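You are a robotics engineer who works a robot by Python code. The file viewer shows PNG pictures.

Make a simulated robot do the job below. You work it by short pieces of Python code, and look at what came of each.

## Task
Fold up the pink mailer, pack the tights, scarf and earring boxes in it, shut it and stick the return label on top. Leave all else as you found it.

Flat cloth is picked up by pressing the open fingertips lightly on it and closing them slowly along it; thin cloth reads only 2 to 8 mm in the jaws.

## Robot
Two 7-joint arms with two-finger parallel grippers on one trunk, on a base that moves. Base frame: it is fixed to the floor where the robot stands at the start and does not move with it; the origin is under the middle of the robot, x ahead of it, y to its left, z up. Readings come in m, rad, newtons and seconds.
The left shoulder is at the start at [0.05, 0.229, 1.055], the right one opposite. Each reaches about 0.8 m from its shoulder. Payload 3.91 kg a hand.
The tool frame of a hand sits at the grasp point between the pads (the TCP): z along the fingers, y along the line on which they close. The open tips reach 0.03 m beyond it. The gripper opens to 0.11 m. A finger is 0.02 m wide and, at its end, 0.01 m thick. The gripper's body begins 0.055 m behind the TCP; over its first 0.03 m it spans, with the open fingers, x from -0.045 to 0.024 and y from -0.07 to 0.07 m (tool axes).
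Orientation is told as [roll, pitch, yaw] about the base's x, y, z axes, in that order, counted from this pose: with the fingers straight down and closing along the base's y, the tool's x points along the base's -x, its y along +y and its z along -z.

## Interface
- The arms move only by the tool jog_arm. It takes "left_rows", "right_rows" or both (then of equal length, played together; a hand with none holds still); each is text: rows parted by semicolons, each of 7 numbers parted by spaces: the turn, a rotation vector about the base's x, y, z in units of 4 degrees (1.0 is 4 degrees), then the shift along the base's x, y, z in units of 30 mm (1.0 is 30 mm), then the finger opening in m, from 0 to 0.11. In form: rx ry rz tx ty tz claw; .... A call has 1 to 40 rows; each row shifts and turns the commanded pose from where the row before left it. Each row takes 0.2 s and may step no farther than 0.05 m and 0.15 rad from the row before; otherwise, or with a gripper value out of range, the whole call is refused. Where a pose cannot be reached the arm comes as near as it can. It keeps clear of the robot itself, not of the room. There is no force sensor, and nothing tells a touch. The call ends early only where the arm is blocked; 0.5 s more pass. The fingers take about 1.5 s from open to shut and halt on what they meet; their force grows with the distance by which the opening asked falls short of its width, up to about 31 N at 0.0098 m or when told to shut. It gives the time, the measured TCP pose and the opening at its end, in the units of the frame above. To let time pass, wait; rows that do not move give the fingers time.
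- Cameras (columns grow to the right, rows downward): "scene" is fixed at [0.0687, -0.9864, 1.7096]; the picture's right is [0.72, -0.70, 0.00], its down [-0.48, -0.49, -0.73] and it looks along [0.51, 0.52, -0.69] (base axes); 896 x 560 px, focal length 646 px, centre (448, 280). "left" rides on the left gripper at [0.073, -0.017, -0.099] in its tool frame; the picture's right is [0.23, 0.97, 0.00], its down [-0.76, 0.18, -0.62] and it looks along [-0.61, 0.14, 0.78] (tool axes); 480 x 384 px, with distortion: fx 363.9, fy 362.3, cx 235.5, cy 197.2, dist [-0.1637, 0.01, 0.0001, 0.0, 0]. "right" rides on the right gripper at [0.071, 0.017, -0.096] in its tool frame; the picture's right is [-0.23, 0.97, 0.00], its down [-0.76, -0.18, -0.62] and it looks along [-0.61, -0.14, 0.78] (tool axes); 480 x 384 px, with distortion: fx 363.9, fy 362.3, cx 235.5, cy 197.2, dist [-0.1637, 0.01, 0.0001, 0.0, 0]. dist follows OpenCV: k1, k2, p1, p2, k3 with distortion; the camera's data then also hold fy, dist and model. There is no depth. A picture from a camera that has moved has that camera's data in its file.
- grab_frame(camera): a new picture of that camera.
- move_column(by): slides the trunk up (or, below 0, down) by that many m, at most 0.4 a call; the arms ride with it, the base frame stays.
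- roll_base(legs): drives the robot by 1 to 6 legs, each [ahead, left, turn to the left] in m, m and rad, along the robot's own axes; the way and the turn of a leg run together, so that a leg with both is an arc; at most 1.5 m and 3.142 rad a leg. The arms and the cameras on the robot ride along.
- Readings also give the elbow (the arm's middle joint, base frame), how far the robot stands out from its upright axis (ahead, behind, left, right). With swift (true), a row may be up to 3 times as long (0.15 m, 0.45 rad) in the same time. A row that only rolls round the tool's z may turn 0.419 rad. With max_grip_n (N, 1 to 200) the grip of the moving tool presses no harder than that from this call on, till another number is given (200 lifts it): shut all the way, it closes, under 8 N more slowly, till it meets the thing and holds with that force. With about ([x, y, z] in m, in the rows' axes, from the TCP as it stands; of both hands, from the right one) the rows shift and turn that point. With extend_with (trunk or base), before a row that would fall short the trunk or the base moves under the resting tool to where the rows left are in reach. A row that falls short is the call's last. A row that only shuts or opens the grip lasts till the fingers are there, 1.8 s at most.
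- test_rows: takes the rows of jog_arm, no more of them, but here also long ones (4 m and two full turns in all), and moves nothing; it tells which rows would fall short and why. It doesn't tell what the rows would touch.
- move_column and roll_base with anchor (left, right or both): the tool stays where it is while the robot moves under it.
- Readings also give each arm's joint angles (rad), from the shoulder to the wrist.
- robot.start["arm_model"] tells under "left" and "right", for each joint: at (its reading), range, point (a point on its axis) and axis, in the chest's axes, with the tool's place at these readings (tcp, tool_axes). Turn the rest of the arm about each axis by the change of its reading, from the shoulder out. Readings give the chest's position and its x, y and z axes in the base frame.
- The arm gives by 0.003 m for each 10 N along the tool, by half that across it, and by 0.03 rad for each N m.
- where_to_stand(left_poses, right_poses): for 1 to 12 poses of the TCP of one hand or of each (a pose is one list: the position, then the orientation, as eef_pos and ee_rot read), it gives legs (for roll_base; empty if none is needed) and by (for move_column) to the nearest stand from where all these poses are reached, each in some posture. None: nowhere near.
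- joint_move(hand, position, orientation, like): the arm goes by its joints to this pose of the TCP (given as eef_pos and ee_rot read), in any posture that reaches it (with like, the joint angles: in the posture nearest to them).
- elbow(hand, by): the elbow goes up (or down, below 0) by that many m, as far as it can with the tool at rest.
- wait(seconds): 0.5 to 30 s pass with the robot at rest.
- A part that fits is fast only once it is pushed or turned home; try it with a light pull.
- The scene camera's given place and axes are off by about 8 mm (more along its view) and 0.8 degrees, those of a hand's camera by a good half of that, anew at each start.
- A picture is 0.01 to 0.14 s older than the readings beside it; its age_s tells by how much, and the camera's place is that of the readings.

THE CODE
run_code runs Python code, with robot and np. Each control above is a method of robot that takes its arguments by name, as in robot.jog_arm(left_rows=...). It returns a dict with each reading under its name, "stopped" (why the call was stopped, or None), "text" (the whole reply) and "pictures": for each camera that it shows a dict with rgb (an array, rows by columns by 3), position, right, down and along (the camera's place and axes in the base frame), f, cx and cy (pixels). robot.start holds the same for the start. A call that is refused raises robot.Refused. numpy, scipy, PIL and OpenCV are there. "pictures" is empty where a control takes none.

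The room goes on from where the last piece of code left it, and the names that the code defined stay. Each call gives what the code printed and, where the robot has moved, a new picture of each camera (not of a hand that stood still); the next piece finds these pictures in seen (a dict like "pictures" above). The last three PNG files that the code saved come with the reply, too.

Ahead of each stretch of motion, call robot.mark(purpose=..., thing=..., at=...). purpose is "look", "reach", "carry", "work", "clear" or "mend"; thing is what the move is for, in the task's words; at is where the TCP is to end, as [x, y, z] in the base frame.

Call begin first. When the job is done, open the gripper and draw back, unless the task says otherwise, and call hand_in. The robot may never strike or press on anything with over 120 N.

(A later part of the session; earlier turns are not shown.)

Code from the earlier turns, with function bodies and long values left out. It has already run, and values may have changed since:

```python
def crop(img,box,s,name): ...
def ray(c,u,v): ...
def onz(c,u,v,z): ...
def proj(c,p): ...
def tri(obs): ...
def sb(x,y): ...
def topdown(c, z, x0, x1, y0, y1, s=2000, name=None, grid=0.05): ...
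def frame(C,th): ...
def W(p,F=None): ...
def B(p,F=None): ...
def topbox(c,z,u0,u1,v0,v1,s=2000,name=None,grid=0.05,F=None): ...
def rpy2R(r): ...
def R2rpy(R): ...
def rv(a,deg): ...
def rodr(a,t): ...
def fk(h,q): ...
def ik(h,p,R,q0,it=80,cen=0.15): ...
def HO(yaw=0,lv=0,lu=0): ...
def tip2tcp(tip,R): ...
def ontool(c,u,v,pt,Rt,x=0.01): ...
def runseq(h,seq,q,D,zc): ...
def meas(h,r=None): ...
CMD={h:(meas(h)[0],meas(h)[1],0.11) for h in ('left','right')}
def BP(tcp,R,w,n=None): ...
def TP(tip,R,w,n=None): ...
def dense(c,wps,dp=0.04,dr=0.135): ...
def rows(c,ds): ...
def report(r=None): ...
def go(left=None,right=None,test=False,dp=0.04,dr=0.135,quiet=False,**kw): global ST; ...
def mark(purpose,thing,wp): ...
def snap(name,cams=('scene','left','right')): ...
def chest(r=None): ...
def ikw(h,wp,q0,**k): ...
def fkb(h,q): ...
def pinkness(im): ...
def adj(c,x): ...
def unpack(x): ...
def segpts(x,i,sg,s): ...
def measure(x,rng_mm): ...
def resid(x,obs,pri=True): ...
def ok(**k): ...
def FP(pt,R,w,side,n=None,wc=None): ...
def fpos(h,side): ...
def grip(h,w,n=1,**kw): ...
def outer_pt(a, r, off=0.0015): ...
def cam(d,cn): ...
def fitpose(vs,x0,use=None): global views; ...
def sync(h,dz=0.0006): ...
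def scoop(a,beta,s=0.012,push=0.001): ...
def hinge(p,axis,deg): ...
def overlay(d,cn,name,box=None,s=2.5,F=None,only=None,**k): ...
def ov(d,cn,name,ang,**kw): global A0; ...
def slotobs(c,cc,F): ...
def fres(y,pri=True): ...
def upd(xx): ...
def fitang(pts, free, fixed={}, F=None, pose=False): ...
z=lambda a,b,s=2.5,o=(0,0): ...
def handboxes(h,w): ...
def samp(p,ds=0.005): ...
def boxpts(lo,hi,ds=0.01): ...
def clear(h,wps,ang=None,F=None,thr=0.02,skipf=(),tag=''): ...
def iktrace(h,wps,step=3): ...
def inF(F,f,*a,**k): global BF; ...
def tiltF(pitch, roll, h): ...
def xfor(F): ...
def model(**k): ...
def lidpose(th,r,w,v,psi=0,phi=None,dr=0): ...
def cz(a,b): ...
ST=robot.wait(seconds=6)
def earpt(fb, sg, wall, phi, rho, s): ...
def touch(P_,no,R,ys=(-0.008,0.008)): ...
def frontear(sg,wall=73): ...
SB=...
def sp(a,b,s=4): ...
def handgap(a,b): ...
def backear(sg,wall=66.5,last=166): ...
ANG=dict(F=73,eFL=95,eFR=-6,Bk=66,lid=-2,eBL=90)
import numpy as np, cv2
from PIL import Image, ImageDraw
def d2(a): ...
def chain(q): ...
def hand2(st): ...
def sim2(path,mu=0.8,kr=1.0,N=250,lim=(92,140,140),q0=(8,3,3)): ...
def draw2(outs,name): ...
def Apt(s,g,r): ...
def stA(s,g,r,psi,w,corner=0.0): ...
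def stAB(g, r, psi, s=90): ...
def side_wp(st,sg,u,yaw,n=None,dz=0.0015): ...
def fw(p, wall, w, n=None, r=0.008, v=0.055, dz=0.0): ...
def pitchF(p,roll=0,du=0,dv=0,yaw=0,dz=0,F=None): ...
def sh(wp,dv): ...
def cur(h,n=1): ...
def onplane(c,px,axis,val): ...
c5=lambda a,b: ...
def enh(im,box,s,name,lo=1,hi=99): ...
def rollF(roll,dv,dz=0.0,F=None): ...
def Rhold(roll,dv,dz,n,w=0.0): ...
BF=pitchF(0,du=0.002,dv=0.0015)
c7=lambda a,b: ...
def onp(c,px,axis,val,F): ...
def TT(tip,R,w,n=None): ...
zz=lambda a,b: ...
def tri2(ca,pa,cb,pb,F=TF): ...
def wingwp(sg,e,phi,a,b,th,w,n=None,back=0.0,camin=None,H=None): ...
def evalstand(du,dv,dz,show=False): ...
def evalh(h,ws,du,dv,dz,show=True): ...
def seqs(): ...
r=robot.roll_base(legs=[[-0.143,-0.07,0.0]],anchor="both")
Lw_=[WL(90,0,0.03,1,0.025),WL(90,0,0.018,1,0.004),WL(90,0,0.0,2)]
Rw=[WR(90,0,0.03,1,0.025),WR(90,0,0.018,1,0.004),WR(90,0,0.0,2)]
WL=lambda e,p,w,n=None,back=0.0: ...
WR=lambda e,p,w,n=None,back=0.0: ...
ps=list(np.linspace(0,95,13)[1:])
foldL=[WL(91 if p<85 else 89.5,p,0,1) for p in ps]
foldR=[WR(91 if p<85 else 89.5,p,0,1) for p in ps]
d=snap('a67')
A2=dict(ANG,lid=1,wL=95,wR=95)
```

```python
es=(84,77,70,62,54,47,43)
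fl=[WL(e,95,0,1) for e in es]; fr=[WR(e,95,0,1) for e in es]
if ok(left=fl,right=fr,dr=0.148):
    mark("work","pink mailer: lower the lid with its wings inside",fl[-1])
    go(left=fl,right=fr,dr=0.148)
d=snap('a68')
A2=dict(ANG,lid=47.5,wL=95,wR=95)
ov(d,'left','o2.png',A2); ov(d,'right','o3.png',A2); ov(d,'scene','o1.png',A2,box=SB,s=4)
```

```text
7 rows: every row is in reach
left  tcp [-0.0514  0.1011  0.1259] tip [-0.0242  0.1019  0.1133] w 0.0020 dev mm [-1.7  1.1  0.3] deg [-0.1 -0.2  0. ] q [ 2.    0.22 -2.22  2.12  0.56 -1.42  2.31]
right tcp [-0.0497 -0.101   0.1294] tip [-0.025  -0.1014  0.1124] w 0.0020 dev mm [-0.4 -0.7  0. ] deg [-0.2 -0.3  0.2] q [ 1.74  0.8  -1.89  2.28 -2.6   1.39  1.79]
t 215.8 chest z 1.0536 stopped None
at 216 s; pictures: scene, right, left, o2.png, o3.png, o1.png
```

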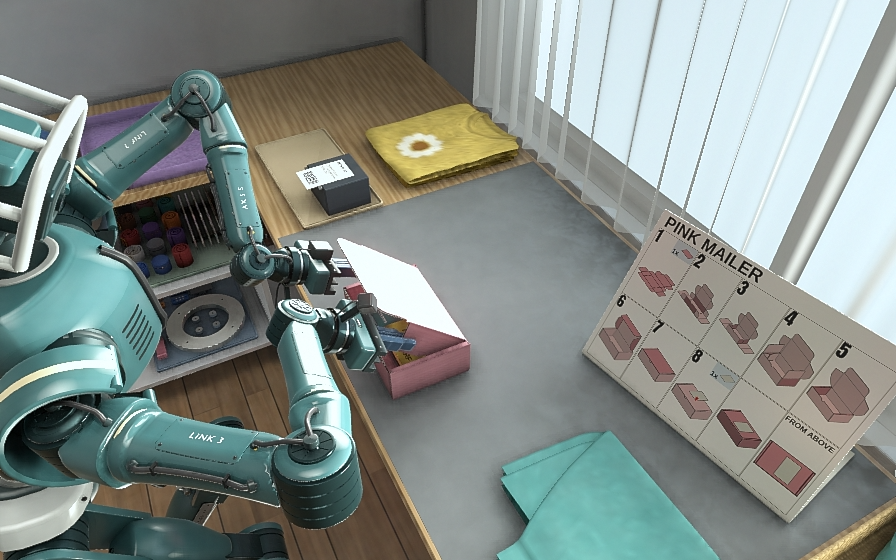

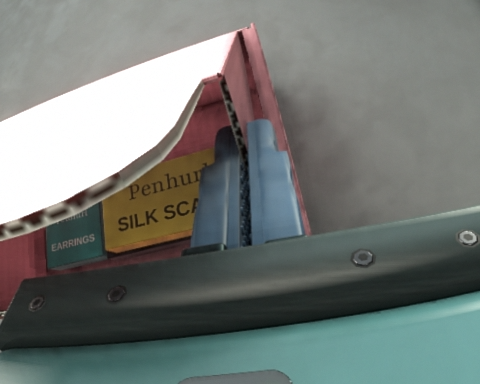

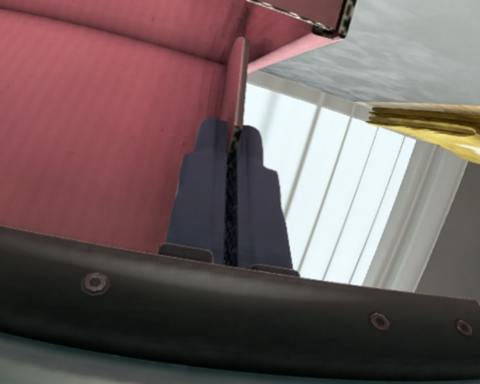

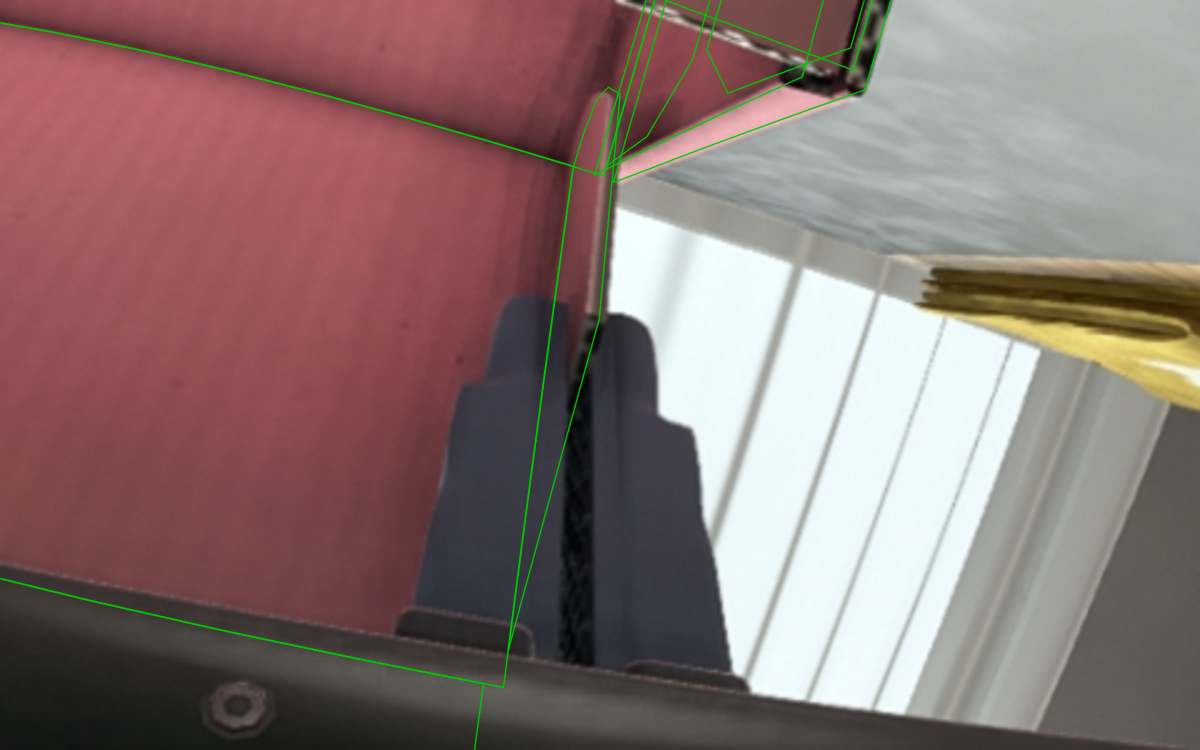

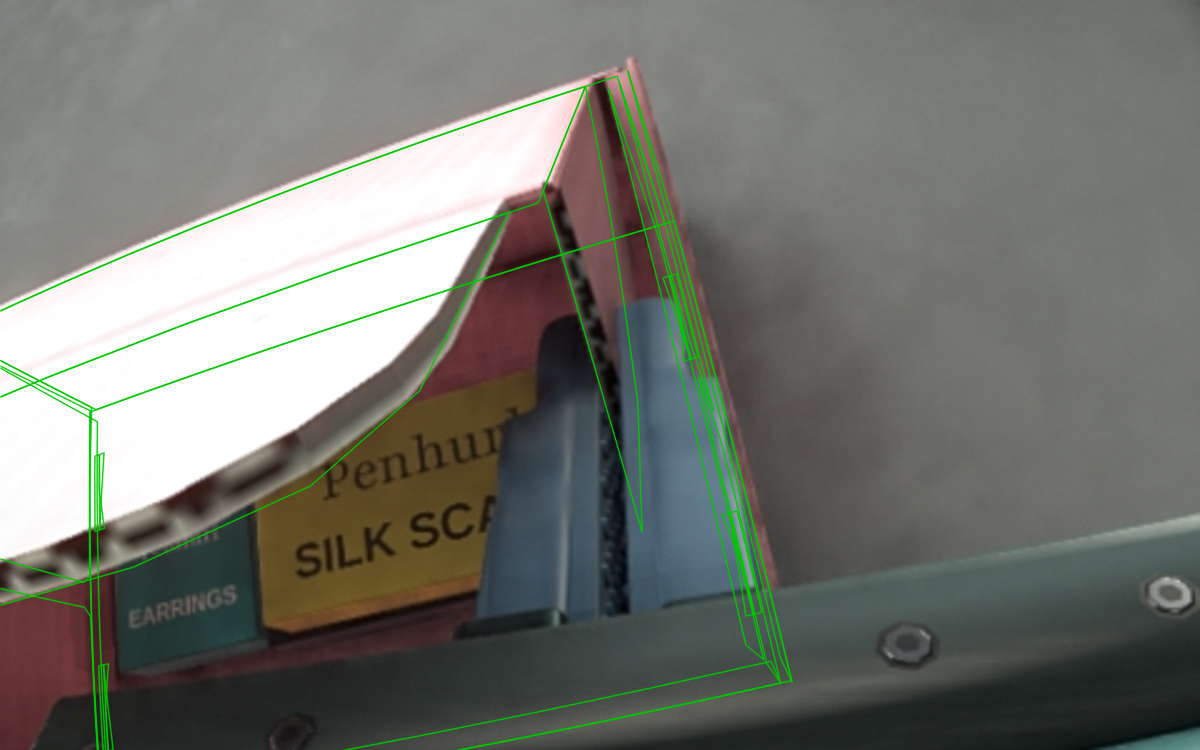

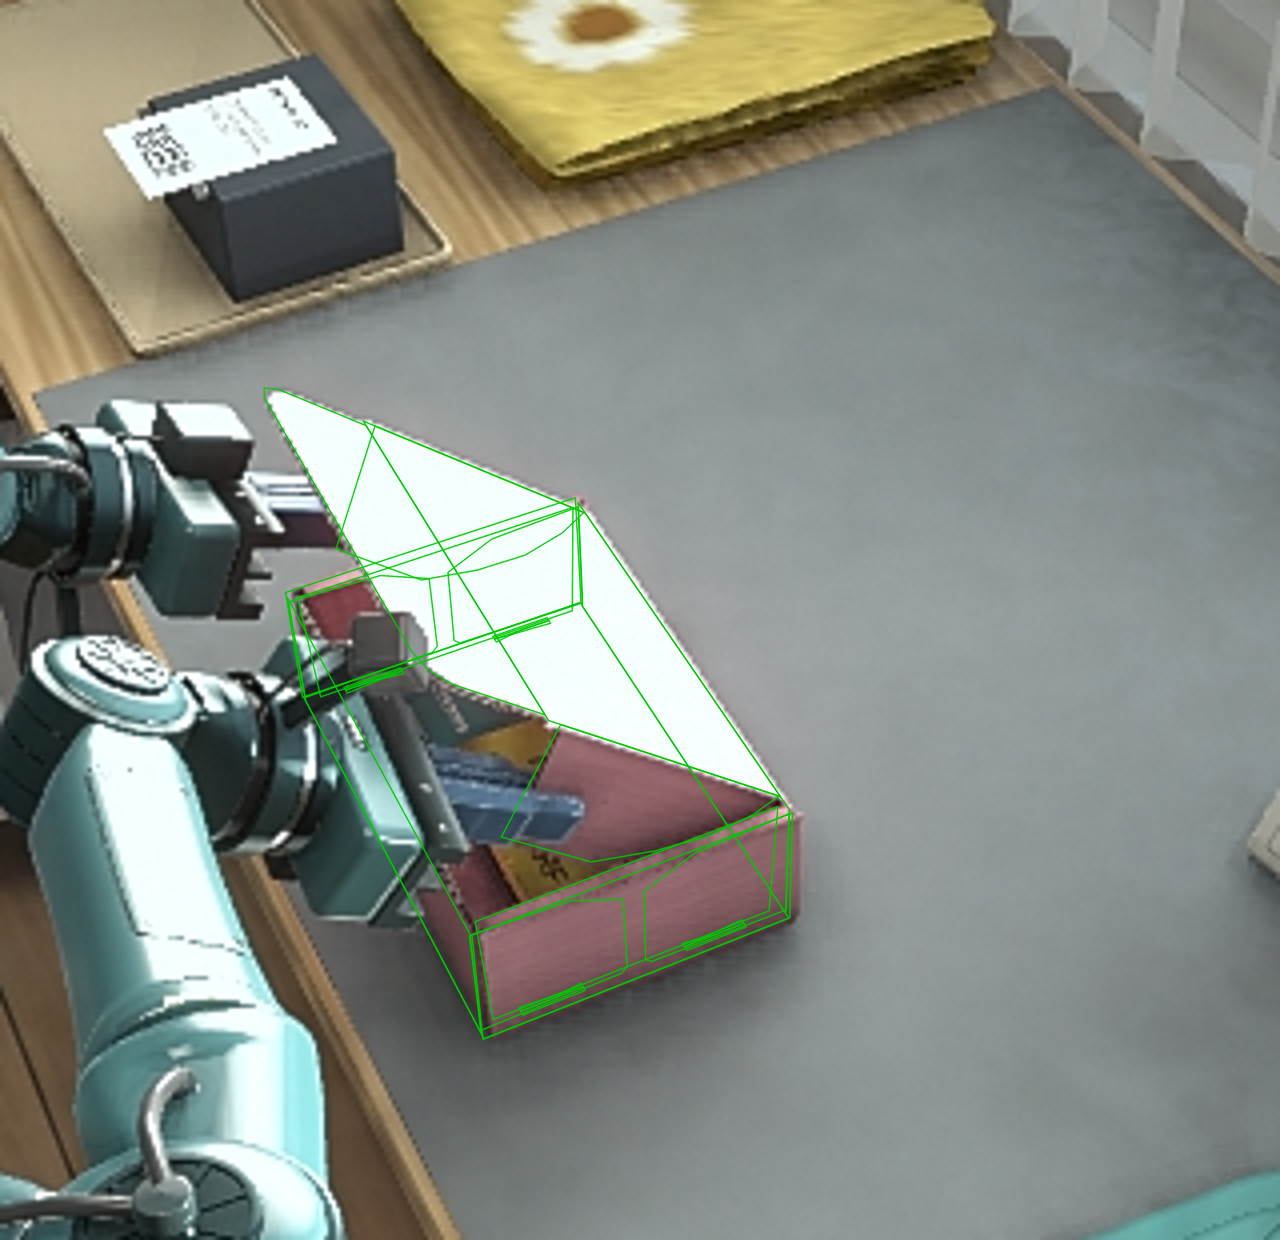

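```python
def out_(wp,dv): return sh(wp,(0,dv,0))
Lw_=[out_(WL(43,94,0.012,2),0.002),out_(WL(43,93,0.016,1,0.018),0.002),out_(WL(43,92,0.02,1,0.042),0.004),
     TP((-0.088,0.122,0.165),HO(-10,0,56),0.03,2),TP((-0.10,0.105,0.215),HO(-40,0,42),0.045,4),TP((-0.075,0.04,0.243),HO(-75,0,27),0.06,5),TP((-0.037,-0.015,0.238),HO(-90,0,20),0.06,3)]
Rw=[out_(WR(43,94,0.012,2),-0.002),out_(WR(43,93,0.016,1,0.018),-0.002),out_(WR(43,92,0.02,1,0.04),-0.004),
    TP((-0.06,-0.15,0.128),HO(-180,-3,52),0.02,1),TP((-0.04,-0.205,0.122),HO(-180,-5,44),0.03,2),TP((0.05,-0.215,0.105),HO(-180,-5,18),0.06,4),TP((0.112,-0.16,0.075),HO(-180,-2,2),0.09,3),TP((0.112,-0.07,0.052),HO(-180,0,0),0.11,2),TP((0.098,-0.035,0.042),HO(-180,0,0),0.11,2)]
for lid in (47,38):
    A2=dict(ANG,lid=lid,wL=87,wR=87)
    clear('left',Lw_,A2,thr=0.025); clear('right',Rw,A2,thr=0.025)
dl=dense(CMD['left'],Lw_,0.046,0.148); dr_=dense(CMD['right'],Rw,0.046,0.148); print(len(dl),len(dr_))
print([round(float(handgap(tuple(dl[min(i,len(dl)-1)])+(1,),tuple(dr_[min(i,len(dr_)-1)])+(1,))[0]),3) for i in range(0,max(len(dl),len(dr_)),2)])
iktrace('right',Rw,step=3); iktrace('left',Lw_,step=3)
ok(left=Lw_,right=Rw,dp=0.046,dr=0.148)
```

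```text
left 19 rows; tip+1-wL 0.000@0, fin+1-wL 0.001@0, tip-1-wL 0.007@1, fin-1-wL 0.008@1, tip-1-tuck 0.010@18, body-tuck 0.016@0
 right 20 rows; tip+1-wR 0.000@0, fin+1-wR 0.003@0, tip-1-wR 0.007@1, fin-1-wR 0.008@1, tip-1-Bk 0.012@19, tip+1-Bk 0.012@19, fin+1-Bk 0.012@19, fin+1-lid 0.012@19, fin-1-Bk 0.012@19, fin-1-lid 0.012@19, tip+1-lid 0.013@19, tip-1-lid 0.013@19, fin+1-eBR 0.015@19, cam-tuck 0.017@0, fin+1-sR 0.017@19, fin+1-iR 0.017@19, tip-1-sR 0.018@13, tip+1-eBR 0.019@18, tip+1-sR 0.020@18, tip+1-iR 0.020@19, body-tuck 0.021@0, tip-1-eBR 0.023@13, tip-1-iR 0.023@13
 left 19 rows; tip+1-wL 0.000@0, fin+1-wL 0.000@0, tip-1-wL 0.008@1, fin-1-wL 0.009@1, tip+1-tuck 0.012@13, tip-1-tuck 0.016@18
 right 20 rows; tip+1-wR 0.000@0, fin+1-wR 0.001@0, tip-1-wR 0.008@1, fin-1-wR 0.009@1, tip-1-Bk 0.012@19, tip+1-Bk 0.012@19, fin+1-Bk 0.012@19, fin+1-lid 0.012@19, fin-1-Bk 0.012@19, fin-1-lid 0.012@19, tip+1-lid 0.013@19, tip-1-lid 0.013@19, fin+1-eBR 0.015@19, body-lid 0.016@19, body-wR 0.016@19, fin+1-sR 0.017@19, fin+1-iR 0.017@19, tip-1-sR 0.018@13, tip+1-eBR 0.019@18, tip+1-sR 0.020@18, tip+1-iR 0.020@19, tip-1-eBR 0.023@13, tip-1-iR 0.023@13
18 19
[0.054, 0.061, 0.127, 0.186, 0.189, 0.212, 0.205, 0.15, 0.084, 0.054]
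0 err 0.000 marg 0.24 [ 1.72  0.81 -1.87  2.27 -2.59  1.38  1.77] elbow [-0.25 -0.39  0.3 ]
3 err 0.000 marg 0.11 [ 1.74  0.87 -1.8   2.4  -2.53  1.47  1.71] elbow [-0.26 -0.4   0.3 ]
6 err 0.000 marg 0.16 [ 1.7   1.2  -1.72  2.35 -2.35  1.18  1.33] elbow [-0.35 -0.46  0.29]
9 err 0.000 marg 0.58 [ 1.69  1.09 -1.63  1.93 -1.87  1.19  0.91] elbow [-0.32 -0.44  0.29]
12 err 0.000 marg 0.62 [ 1.67  0.72 -1.62  1.31 -1.57  1.39  0.61] elbow [-0.23 -0.37  0.3 ]
15 err 0.000 marg 0.47 [ 1.62  0.25 -1.65  0.62 -1.48  1.54  0.4 ] elbow [-0.18 -0.23  0.29]
18 err 0.000 marg 0.42 [ 1.58  0.03 -1.65  0.45 -1.5   1.54  0.45] elbow [-0.17 -0.16  0.27]
19 err 0.000 marg 0.42 [ 1.57  0.02 -1.65  0.5  -1.5   1.53  0.5 ] elbow [-0.17 -0.16  0.27]
0 err 0.000 marg 0.39 [ 1.91  0.29 -2.13  2.12  0.51 -1.46  2.2 ] elbow [-0.21  0.35  0.36]
3 err 0.000 marg 0.25 [ 1.78  0.39 -1.95  2.27  0.47 -1.64  2.03] elbow [-0.21  0.38  0.33]
6 err 0.000 marg 0.19 [ 1.96  0.5  -1.79  2.33  0.89 -1.54  1.59] elbow [-0.24  0.41  0.38]
9 err 0.000 marg 0.29 [ 2.07  0.48 -1.71  2.22  1.21 -1.48  1.15] elbow [-0.25  0.41  0.41]
12 err 0.000 marg 0.51 [ 2.11  0.39 -1.66  2.01  1.44 -1.46  0.66] elbow [-0.25  0.38  0.42]
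15 err 0.000 marg 0.49 [ 2.1   0.24 -1.62  1.71  1.63 -1.51  0.13] elbow [-0.23  0.33  0.43]
18 err 0.000 marg 0.41 [ 2.03  0.01 -1.62  1.3   1.69 -1.55 -0.31] elbow [-0.22  0.26  0.41]
19 rows: every row is in reach
at 216 s; pictures: scene
```

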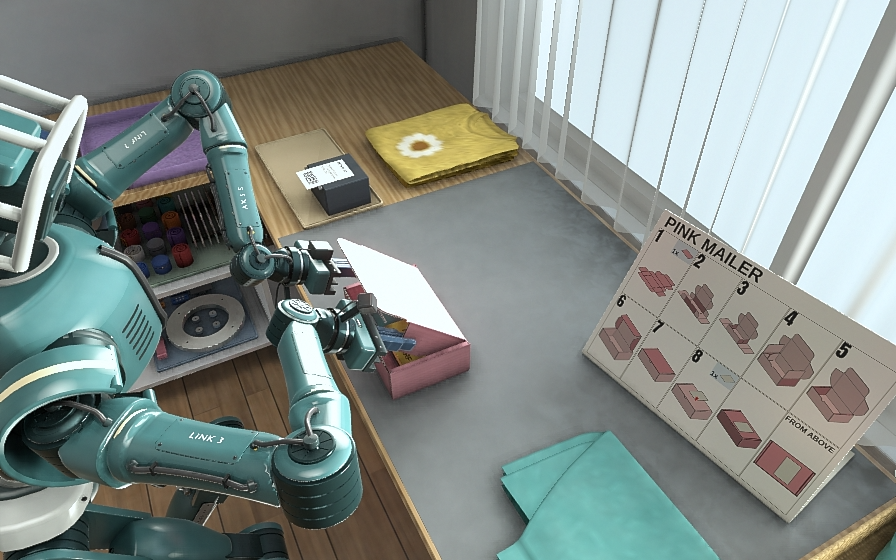

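```python
mark("clear","pink mailer: the lid's side wings",Lw_[3])
go(left=Lw_[:4],right=Rw[:5],dp=0.046,dr=0.148)
d=snap('a69')
A2=dict(ANG,lid=47,wL=87,wR=87)
ov(d,'scene','o1.png',A2,box=SB,s=4); ov(d,'right','o3.png',A2)
```

```text
left  tcp [-0.112   0.1219  0.1808] tip [-0.0872  0.1218  0.164 ] w 0.0300 dev mm [ 0.8 -0.1 -0.9] deg [-0.1  0.1 -0.1] q [ 2.27  0.36 -2.13  2.35  0.89 -1.31  1.97]
right tcp [-0.0622 -0.2072  0.1434] tip [-0.0413 -0.2045  0.1221] w 0.0303 dev mm [-1.5  0.4 -0.1] deg [ 0.1 -0.4  0.2] q [ 1.87  1.26 -1.88  2.28 -2.2   1.05  1.2 ]
t 217.6 chest z 1.0555 stopped None
at 218 s; pictures: scene, right, left, o1.png, o3.png
```

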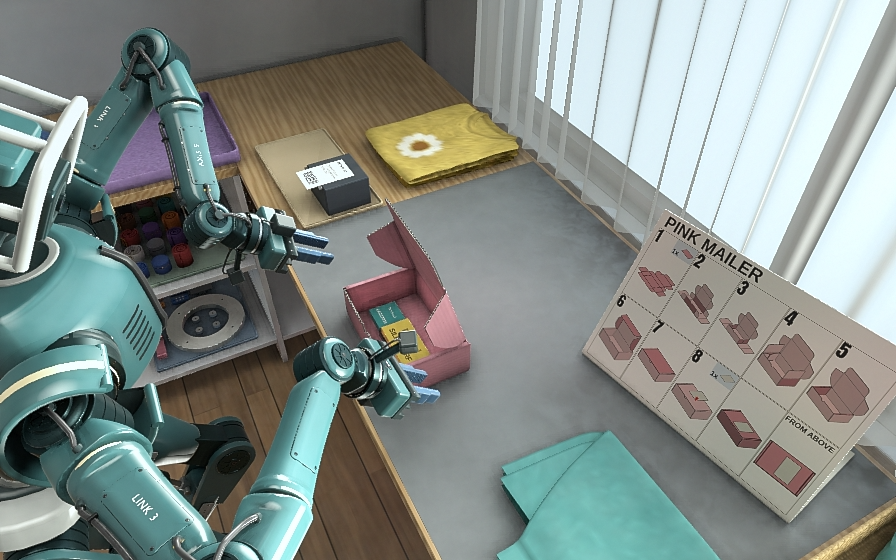

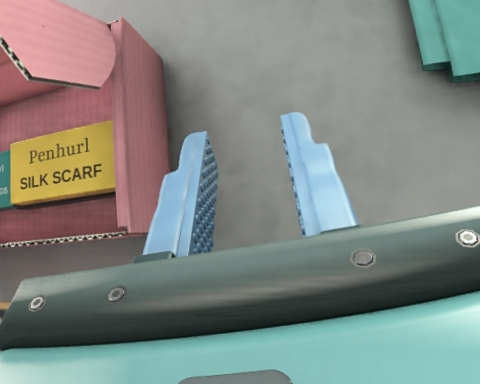

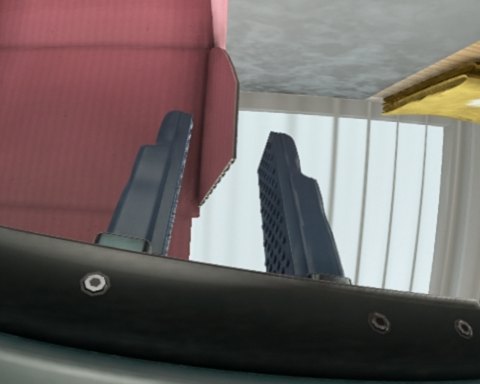

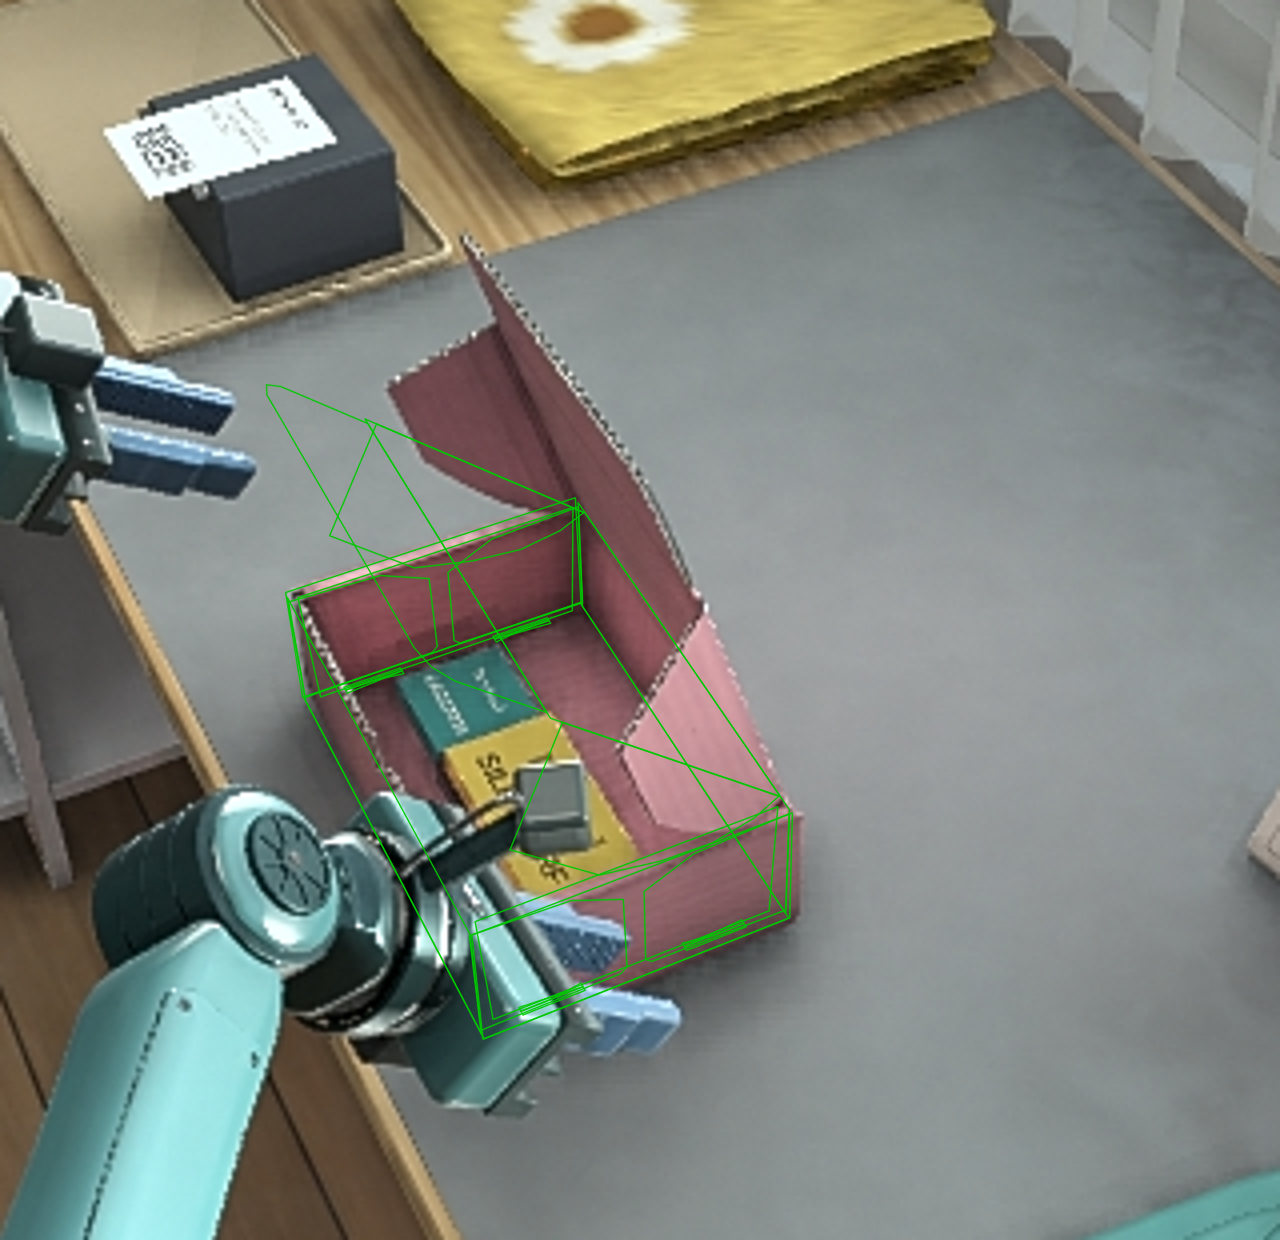

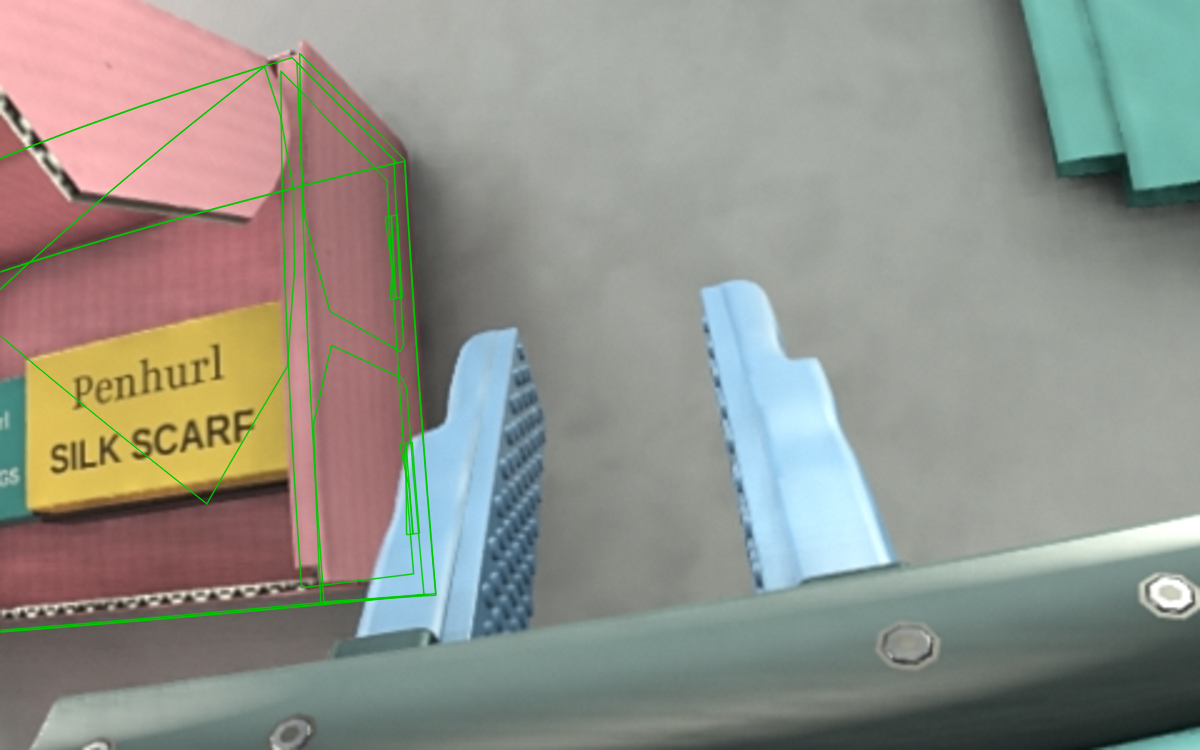

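```python
Image.fromarray(d['left']['rgb']).resize((1200,960),Image.BICUBIC).save('c1.png')
pts=[(d,'scene','wL',5,sp(388,386)),(d,'scene','wL',6,sp(493,327)),(d,'scene','wL',4,sp(424,461)),(d,'scene','wR',5,sp(619,746)),(d,'scene','wR',6,sp(699,616)),(d,'scene','wR',4,sp(658,823)),
     (d,'right','wR',5,z(75,196)),(d,'right','wR',4,z(249,219)),(d,'left','wL',5,(235,159)),(d,'left','wL',6,(201,205)),(d,'scene','sR',3,sp(795,914)),(d,'right','sR',3,z(406,153)),(d,'right','sR',1,z(320,587))]
res=fitang(pts,{'lid':18,'wL':55,'wR':55,'Bk':88},fixed={k:v for k,v in ANG.items() if k not in ('lid','wL','wR','Bk')},F=BF,pose=True)
print(res)
```

```text
{'lid': np.float64(17.7), 'wL': np.float64(67.6), 'wR': np.float64(67.9), 'Bk': np.float64(89.0), 'du': np.float64(2.9), 'dv': np.float64(1.0), 'dth': np.float64(0.3)} res [-0.8 -0.5  1.6 -2.   0.2 -0.6  0.2  0.3  1.4 -3.  -0.2 -0.8  0.4  0.7  0.6  0.3 -0.1 -0.9 -1.6  1.4  0.  -0.2 -2.1 -0.5  0.3  0.4  0.1  0.   0. ]
({'lid': np.float64(17.662528022053593), 'wL': np.float64(67.58714812968343), 'wR': np.float64(67.88827245272934), 'Bk': np.float64(89.03608921382761)}, (array([ 0.5797, -0.3383,  0.781 ]), array([[ 0.953,  0.303,  0.   ],
       [-0.303,  0.953, -0.   ],
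       [-0.   ,  0.   ,  1.   ]])))
at 218 s; pictures: c1.png
```

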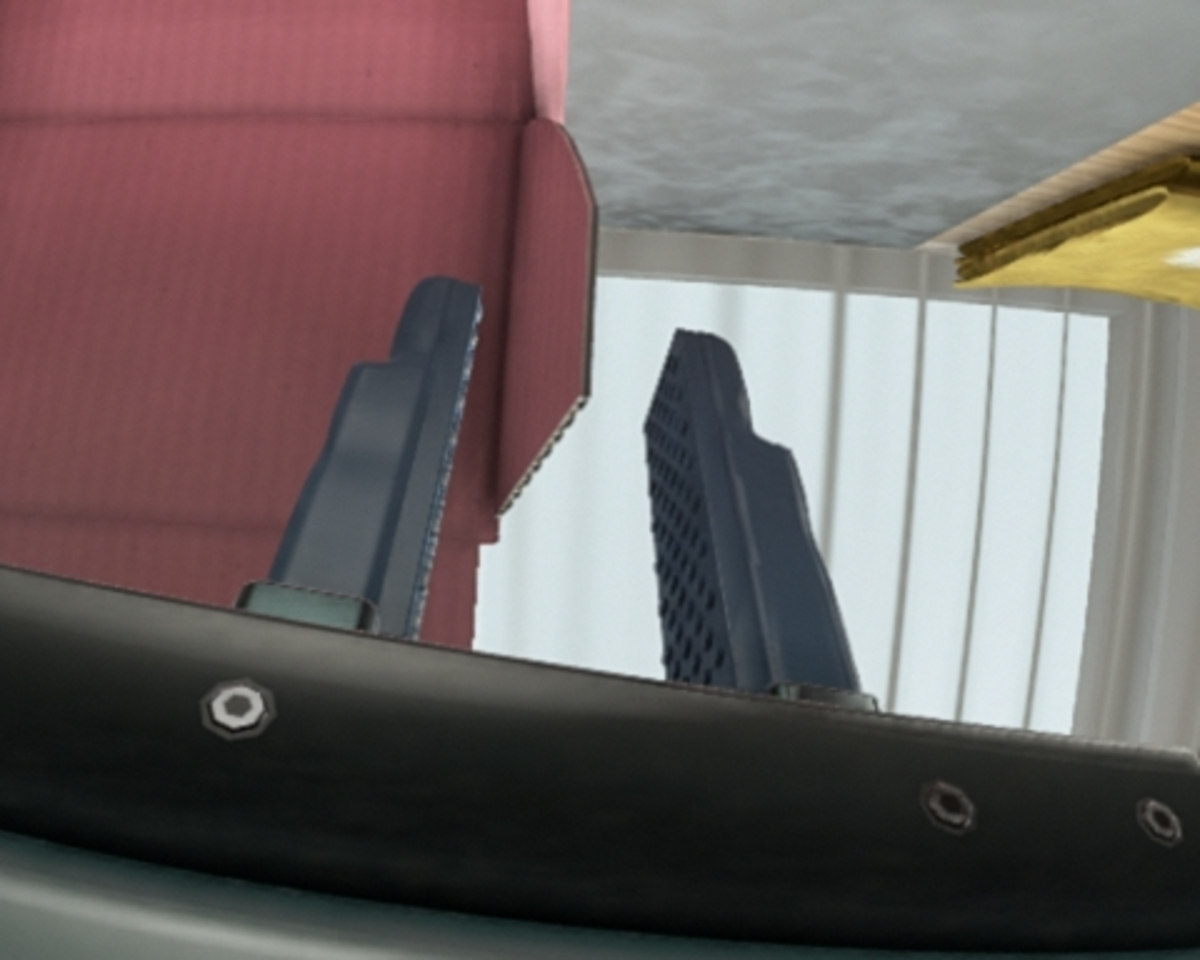

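```python
BF=res[1]; A2=dict(ANG,lid=17.7,wL=67.7,wR=67.7,Bk=89)
Mm=model(**A2); Hh=Mm['lid'][:2].mean(0); print(Hh)
WL=lambda e,p,w,n=None,back=0.0: wingwp(1,e,p,0.100,0.036,18,w,n,back,H=Hh)
WR=lambda e,p,w,n=None,back=0.0: wingwp(-1,e,p,0.101,0.038,8,w,n,back,H=Hh)
E0=180-89-17.7
for f in (WL,WR):
    w=f(E0,68,0.04,None,0.045); print(np.round(B(w[0]+0.03*w[1][:,2]),3))
Lw_=[TP((-0.055,0.124,0.195),HO(-17,4,42),0.035,3),WL(E0,68,0.035,2,0.042)]
Rw=[TP((-0.03,-0.18,0.17),HO(-170,-4,33),0.035,2),TP((-0.012,-0.14,0.203),HO(-161,-3,26),0.035,2),WR(E0,68,0.035,1,0.042)]
L2=[WL(E0,68,0.028,1,0.02),WL(E0,68,0.02,1,0.001),WL(E0,68,0.012,1),WL(E0,68,0.0,1)]
R2=[WR(E0,68,0.028,1,0.02),WR(E0,68,0.02,1,0.001),WR(E0,68,0.012,1),WR(E0,68,0.0,1)]
clear('left',Lw_+L2[:2],A2,thr=0.025); clear('right',Rw+R2[:2],A2,thr=0.025)
print(len(dense(CMD['left'],Lw_,0.046,0.148)),len(dense(CMD['right'],Rw,0.046,0.148)))
ok(left=Lw_+L2,right=Rw+R2,dp=0.046,dr=0.148)
```

```text
[0.0762 0.     0.071 ]
[-0.009  0.123  0.194]
[-0.005 -0.121  0.199]
 left 7 rows; tip+1-wL 0.010@6, tip-1-wL 0.010@6, fin+1-wL 0.010@6, fin-1-wL 0.010@6, body-tuck 0.021@6
 right 7 rows; tip-1-wR 0.010@6, tip+1-wR 0.010@6, fin+1-wR 0.010@6, fin-1-wR 0.010@6, cam-tuck 0.017@6
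5 5
9 rows: every row is in reach
at 218 s; pictures: scene
```

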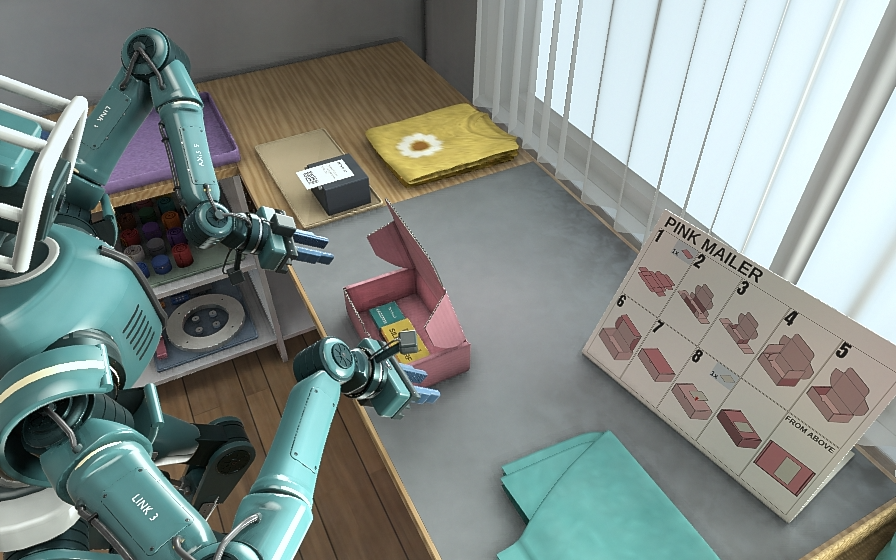

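```python
mark("mend","pink mailer: the lid's side wings",L2[-1])
go(left=Lw_+L2,right=Rw+R2,dp=0.046,dr=0.148)
d0=snap('a70')
if 0.001<meas('left')[2]<0.004 and 0.001<meas('right')[2]<0.004:
    sq=((73.3,76),(73.3,84),(73,92),(68,94),(61,94),(54,94),(47,94),(42,94))
    fl=[WL(e,p,0,1) for e,p in sq]; fr=[WR(e,p,0,1) for e,p in sq]
    mark("mend","pink mailer: lower the lid with its wings inside",fl[-1])
    go(left=fl,right=fr,dr=0.148)
d=snap('a71')
A2=dict(ANG,Bk=89,lid=49,wL=94,wR=94)
ov(d,'scene','o1.png',A2,box=SB,s=4); ov(d,'right','o3.png',A2)
```

```text
left  tcp [-0.0012  0.1178  0.1905] tip [0.0157 0.1141 0.166 ] w 0.0027 dev mm [-0.3 -3.2  8.5] deg [ 0.2 -1.  -0.9] q [ 2.18  0.42 -2.1   1.76  1.51 -0.92  0.95]
right tcp [ 0.0018 -0.121   0.1864] tip [ 0.0143 -0.1202  0.1592] w 0.0032 dev mm [ 0.6 -1.2  1.5] deg [-1.1 -0.5 -0.9] q [ 1.98  0.72 -1.84  1.74 -1.62  1.28  0.67]
t 220.3 chest z 1.0533 stopped None
left  tcp [-0.0518  0.1018  0.1216] tip [-0.0244  0.1025  0.1095] w 0.0018 dev mm [-2.3  1.  -1.8] deg [ 0.2 -0.1  0.1] q [ 2.03  0.19 -2.27  2.12  0.55 -1.4   2.35]
right tcp [-0.047  -0.1013  0.1266] tip [-0.0218 -0.1024  0.1104] w 0.0029 dev mm [ 2.  -0.2 -0.5] deg [-0.8 -1.2 -1.4] q [ 1.84  0.75 -2.03  2.26 -2.62  1.36  1.88]
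t 222.5 chest z 1.0547 stopped None
at 222 s; pictures: scene, right, left, o1.png, o3.png
```

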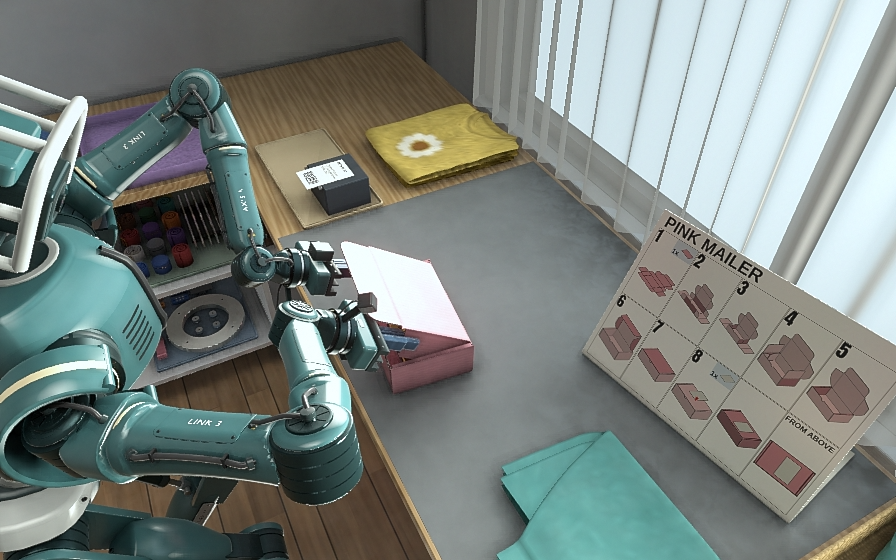

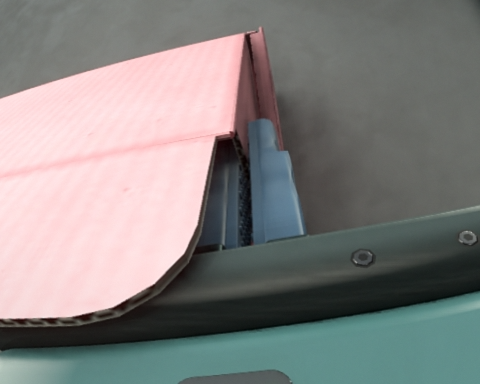

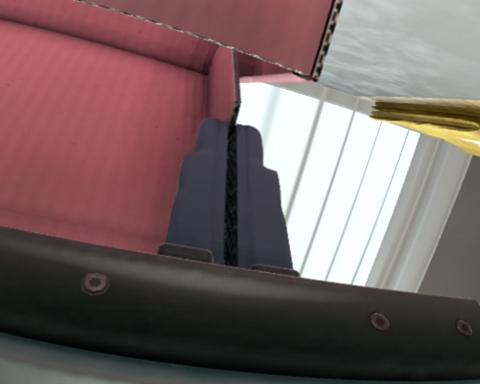

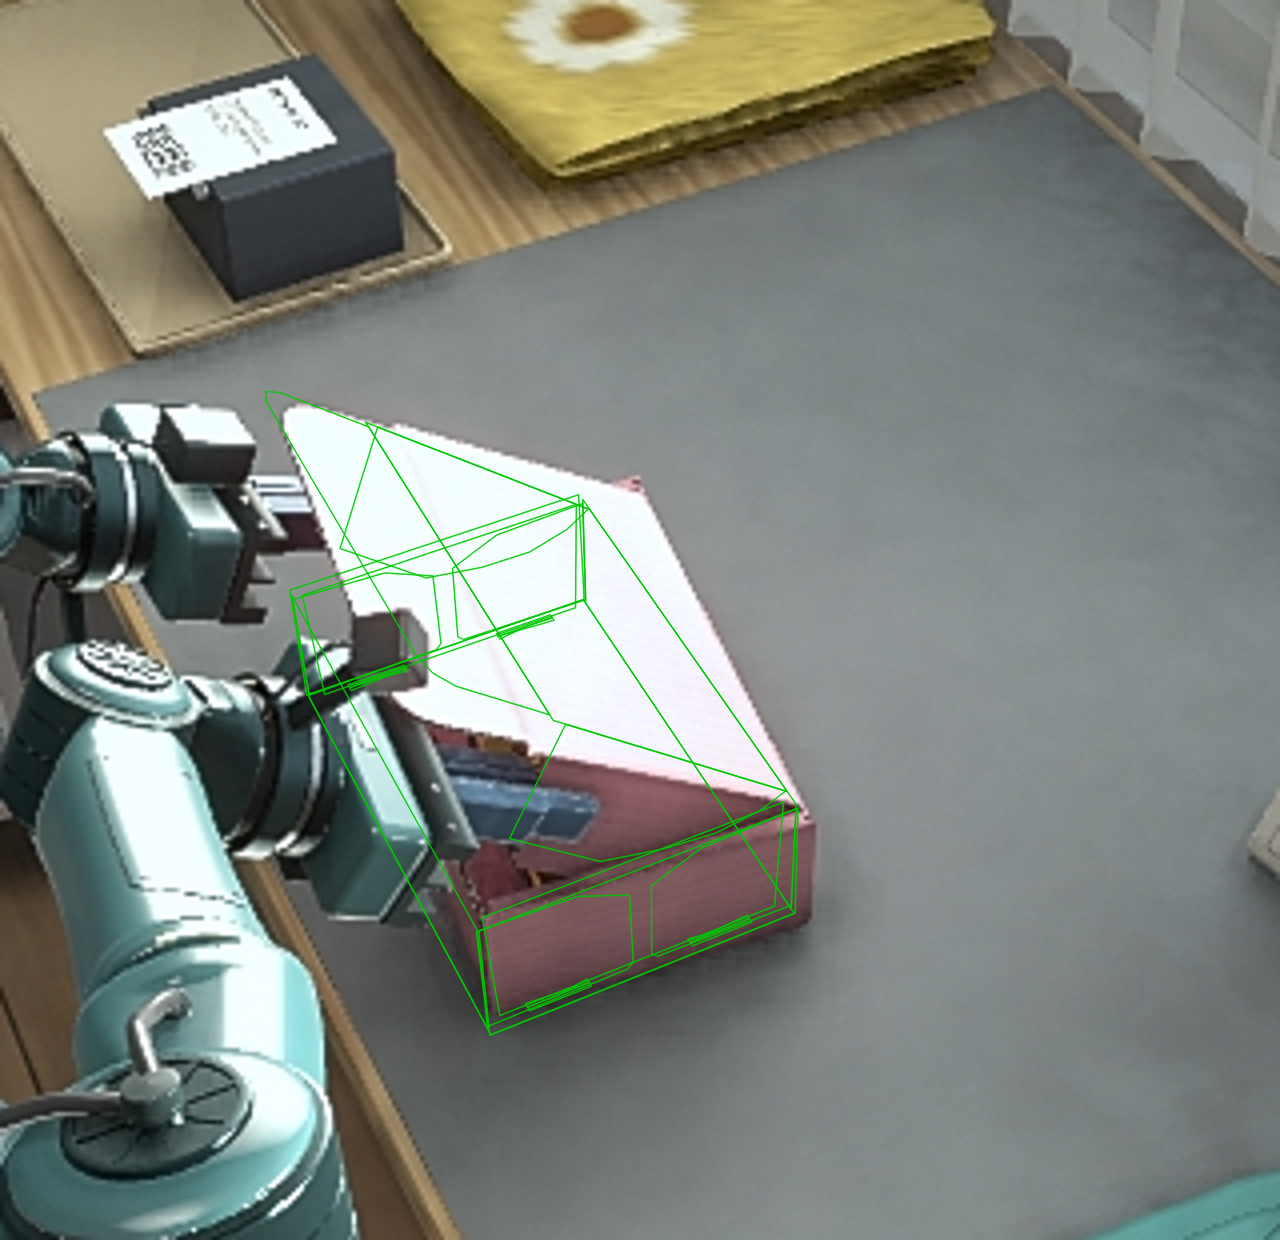

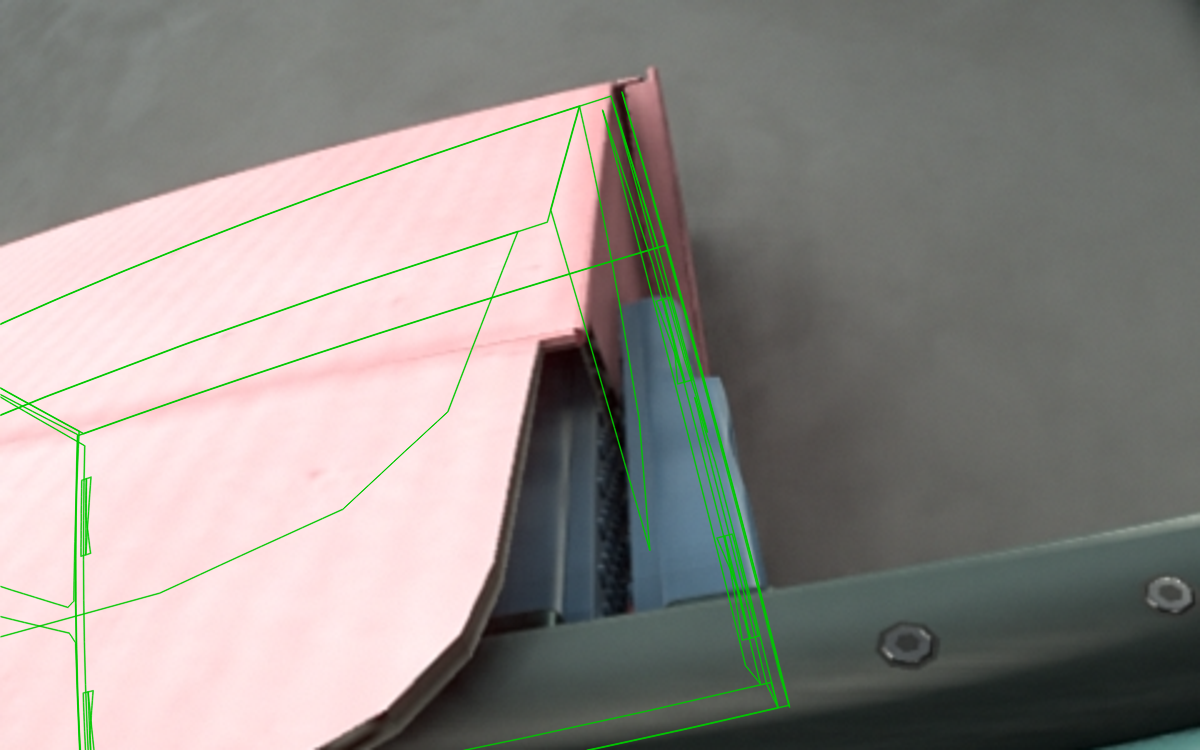

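```python
o=Image.new('RGB',(1920,768+384))
o.paste(Image.fromarray(d0['left']['rgb']).resize((960,768),Image.BICUBIC),(0,0)); o.paste(Image.fromarray(d0['right']['rgb']).resize((960,768),Image.BICUBIC),(960,0))
o=o.crop((0,0,1920,768)); o.save('c1.png')
ov(d0,'scene','o1.png',dict(ANG,lid=17.7,wL=67.7,wR=67.7,Bk=89),box=SB,s=4)
Image.fromarray(d['left']['rgb']).resize((1200,960),Image.BICUBIC).save('c2.png')
```

```text
at 222 s; pictures: c1.png, o1.png, c2.png
```

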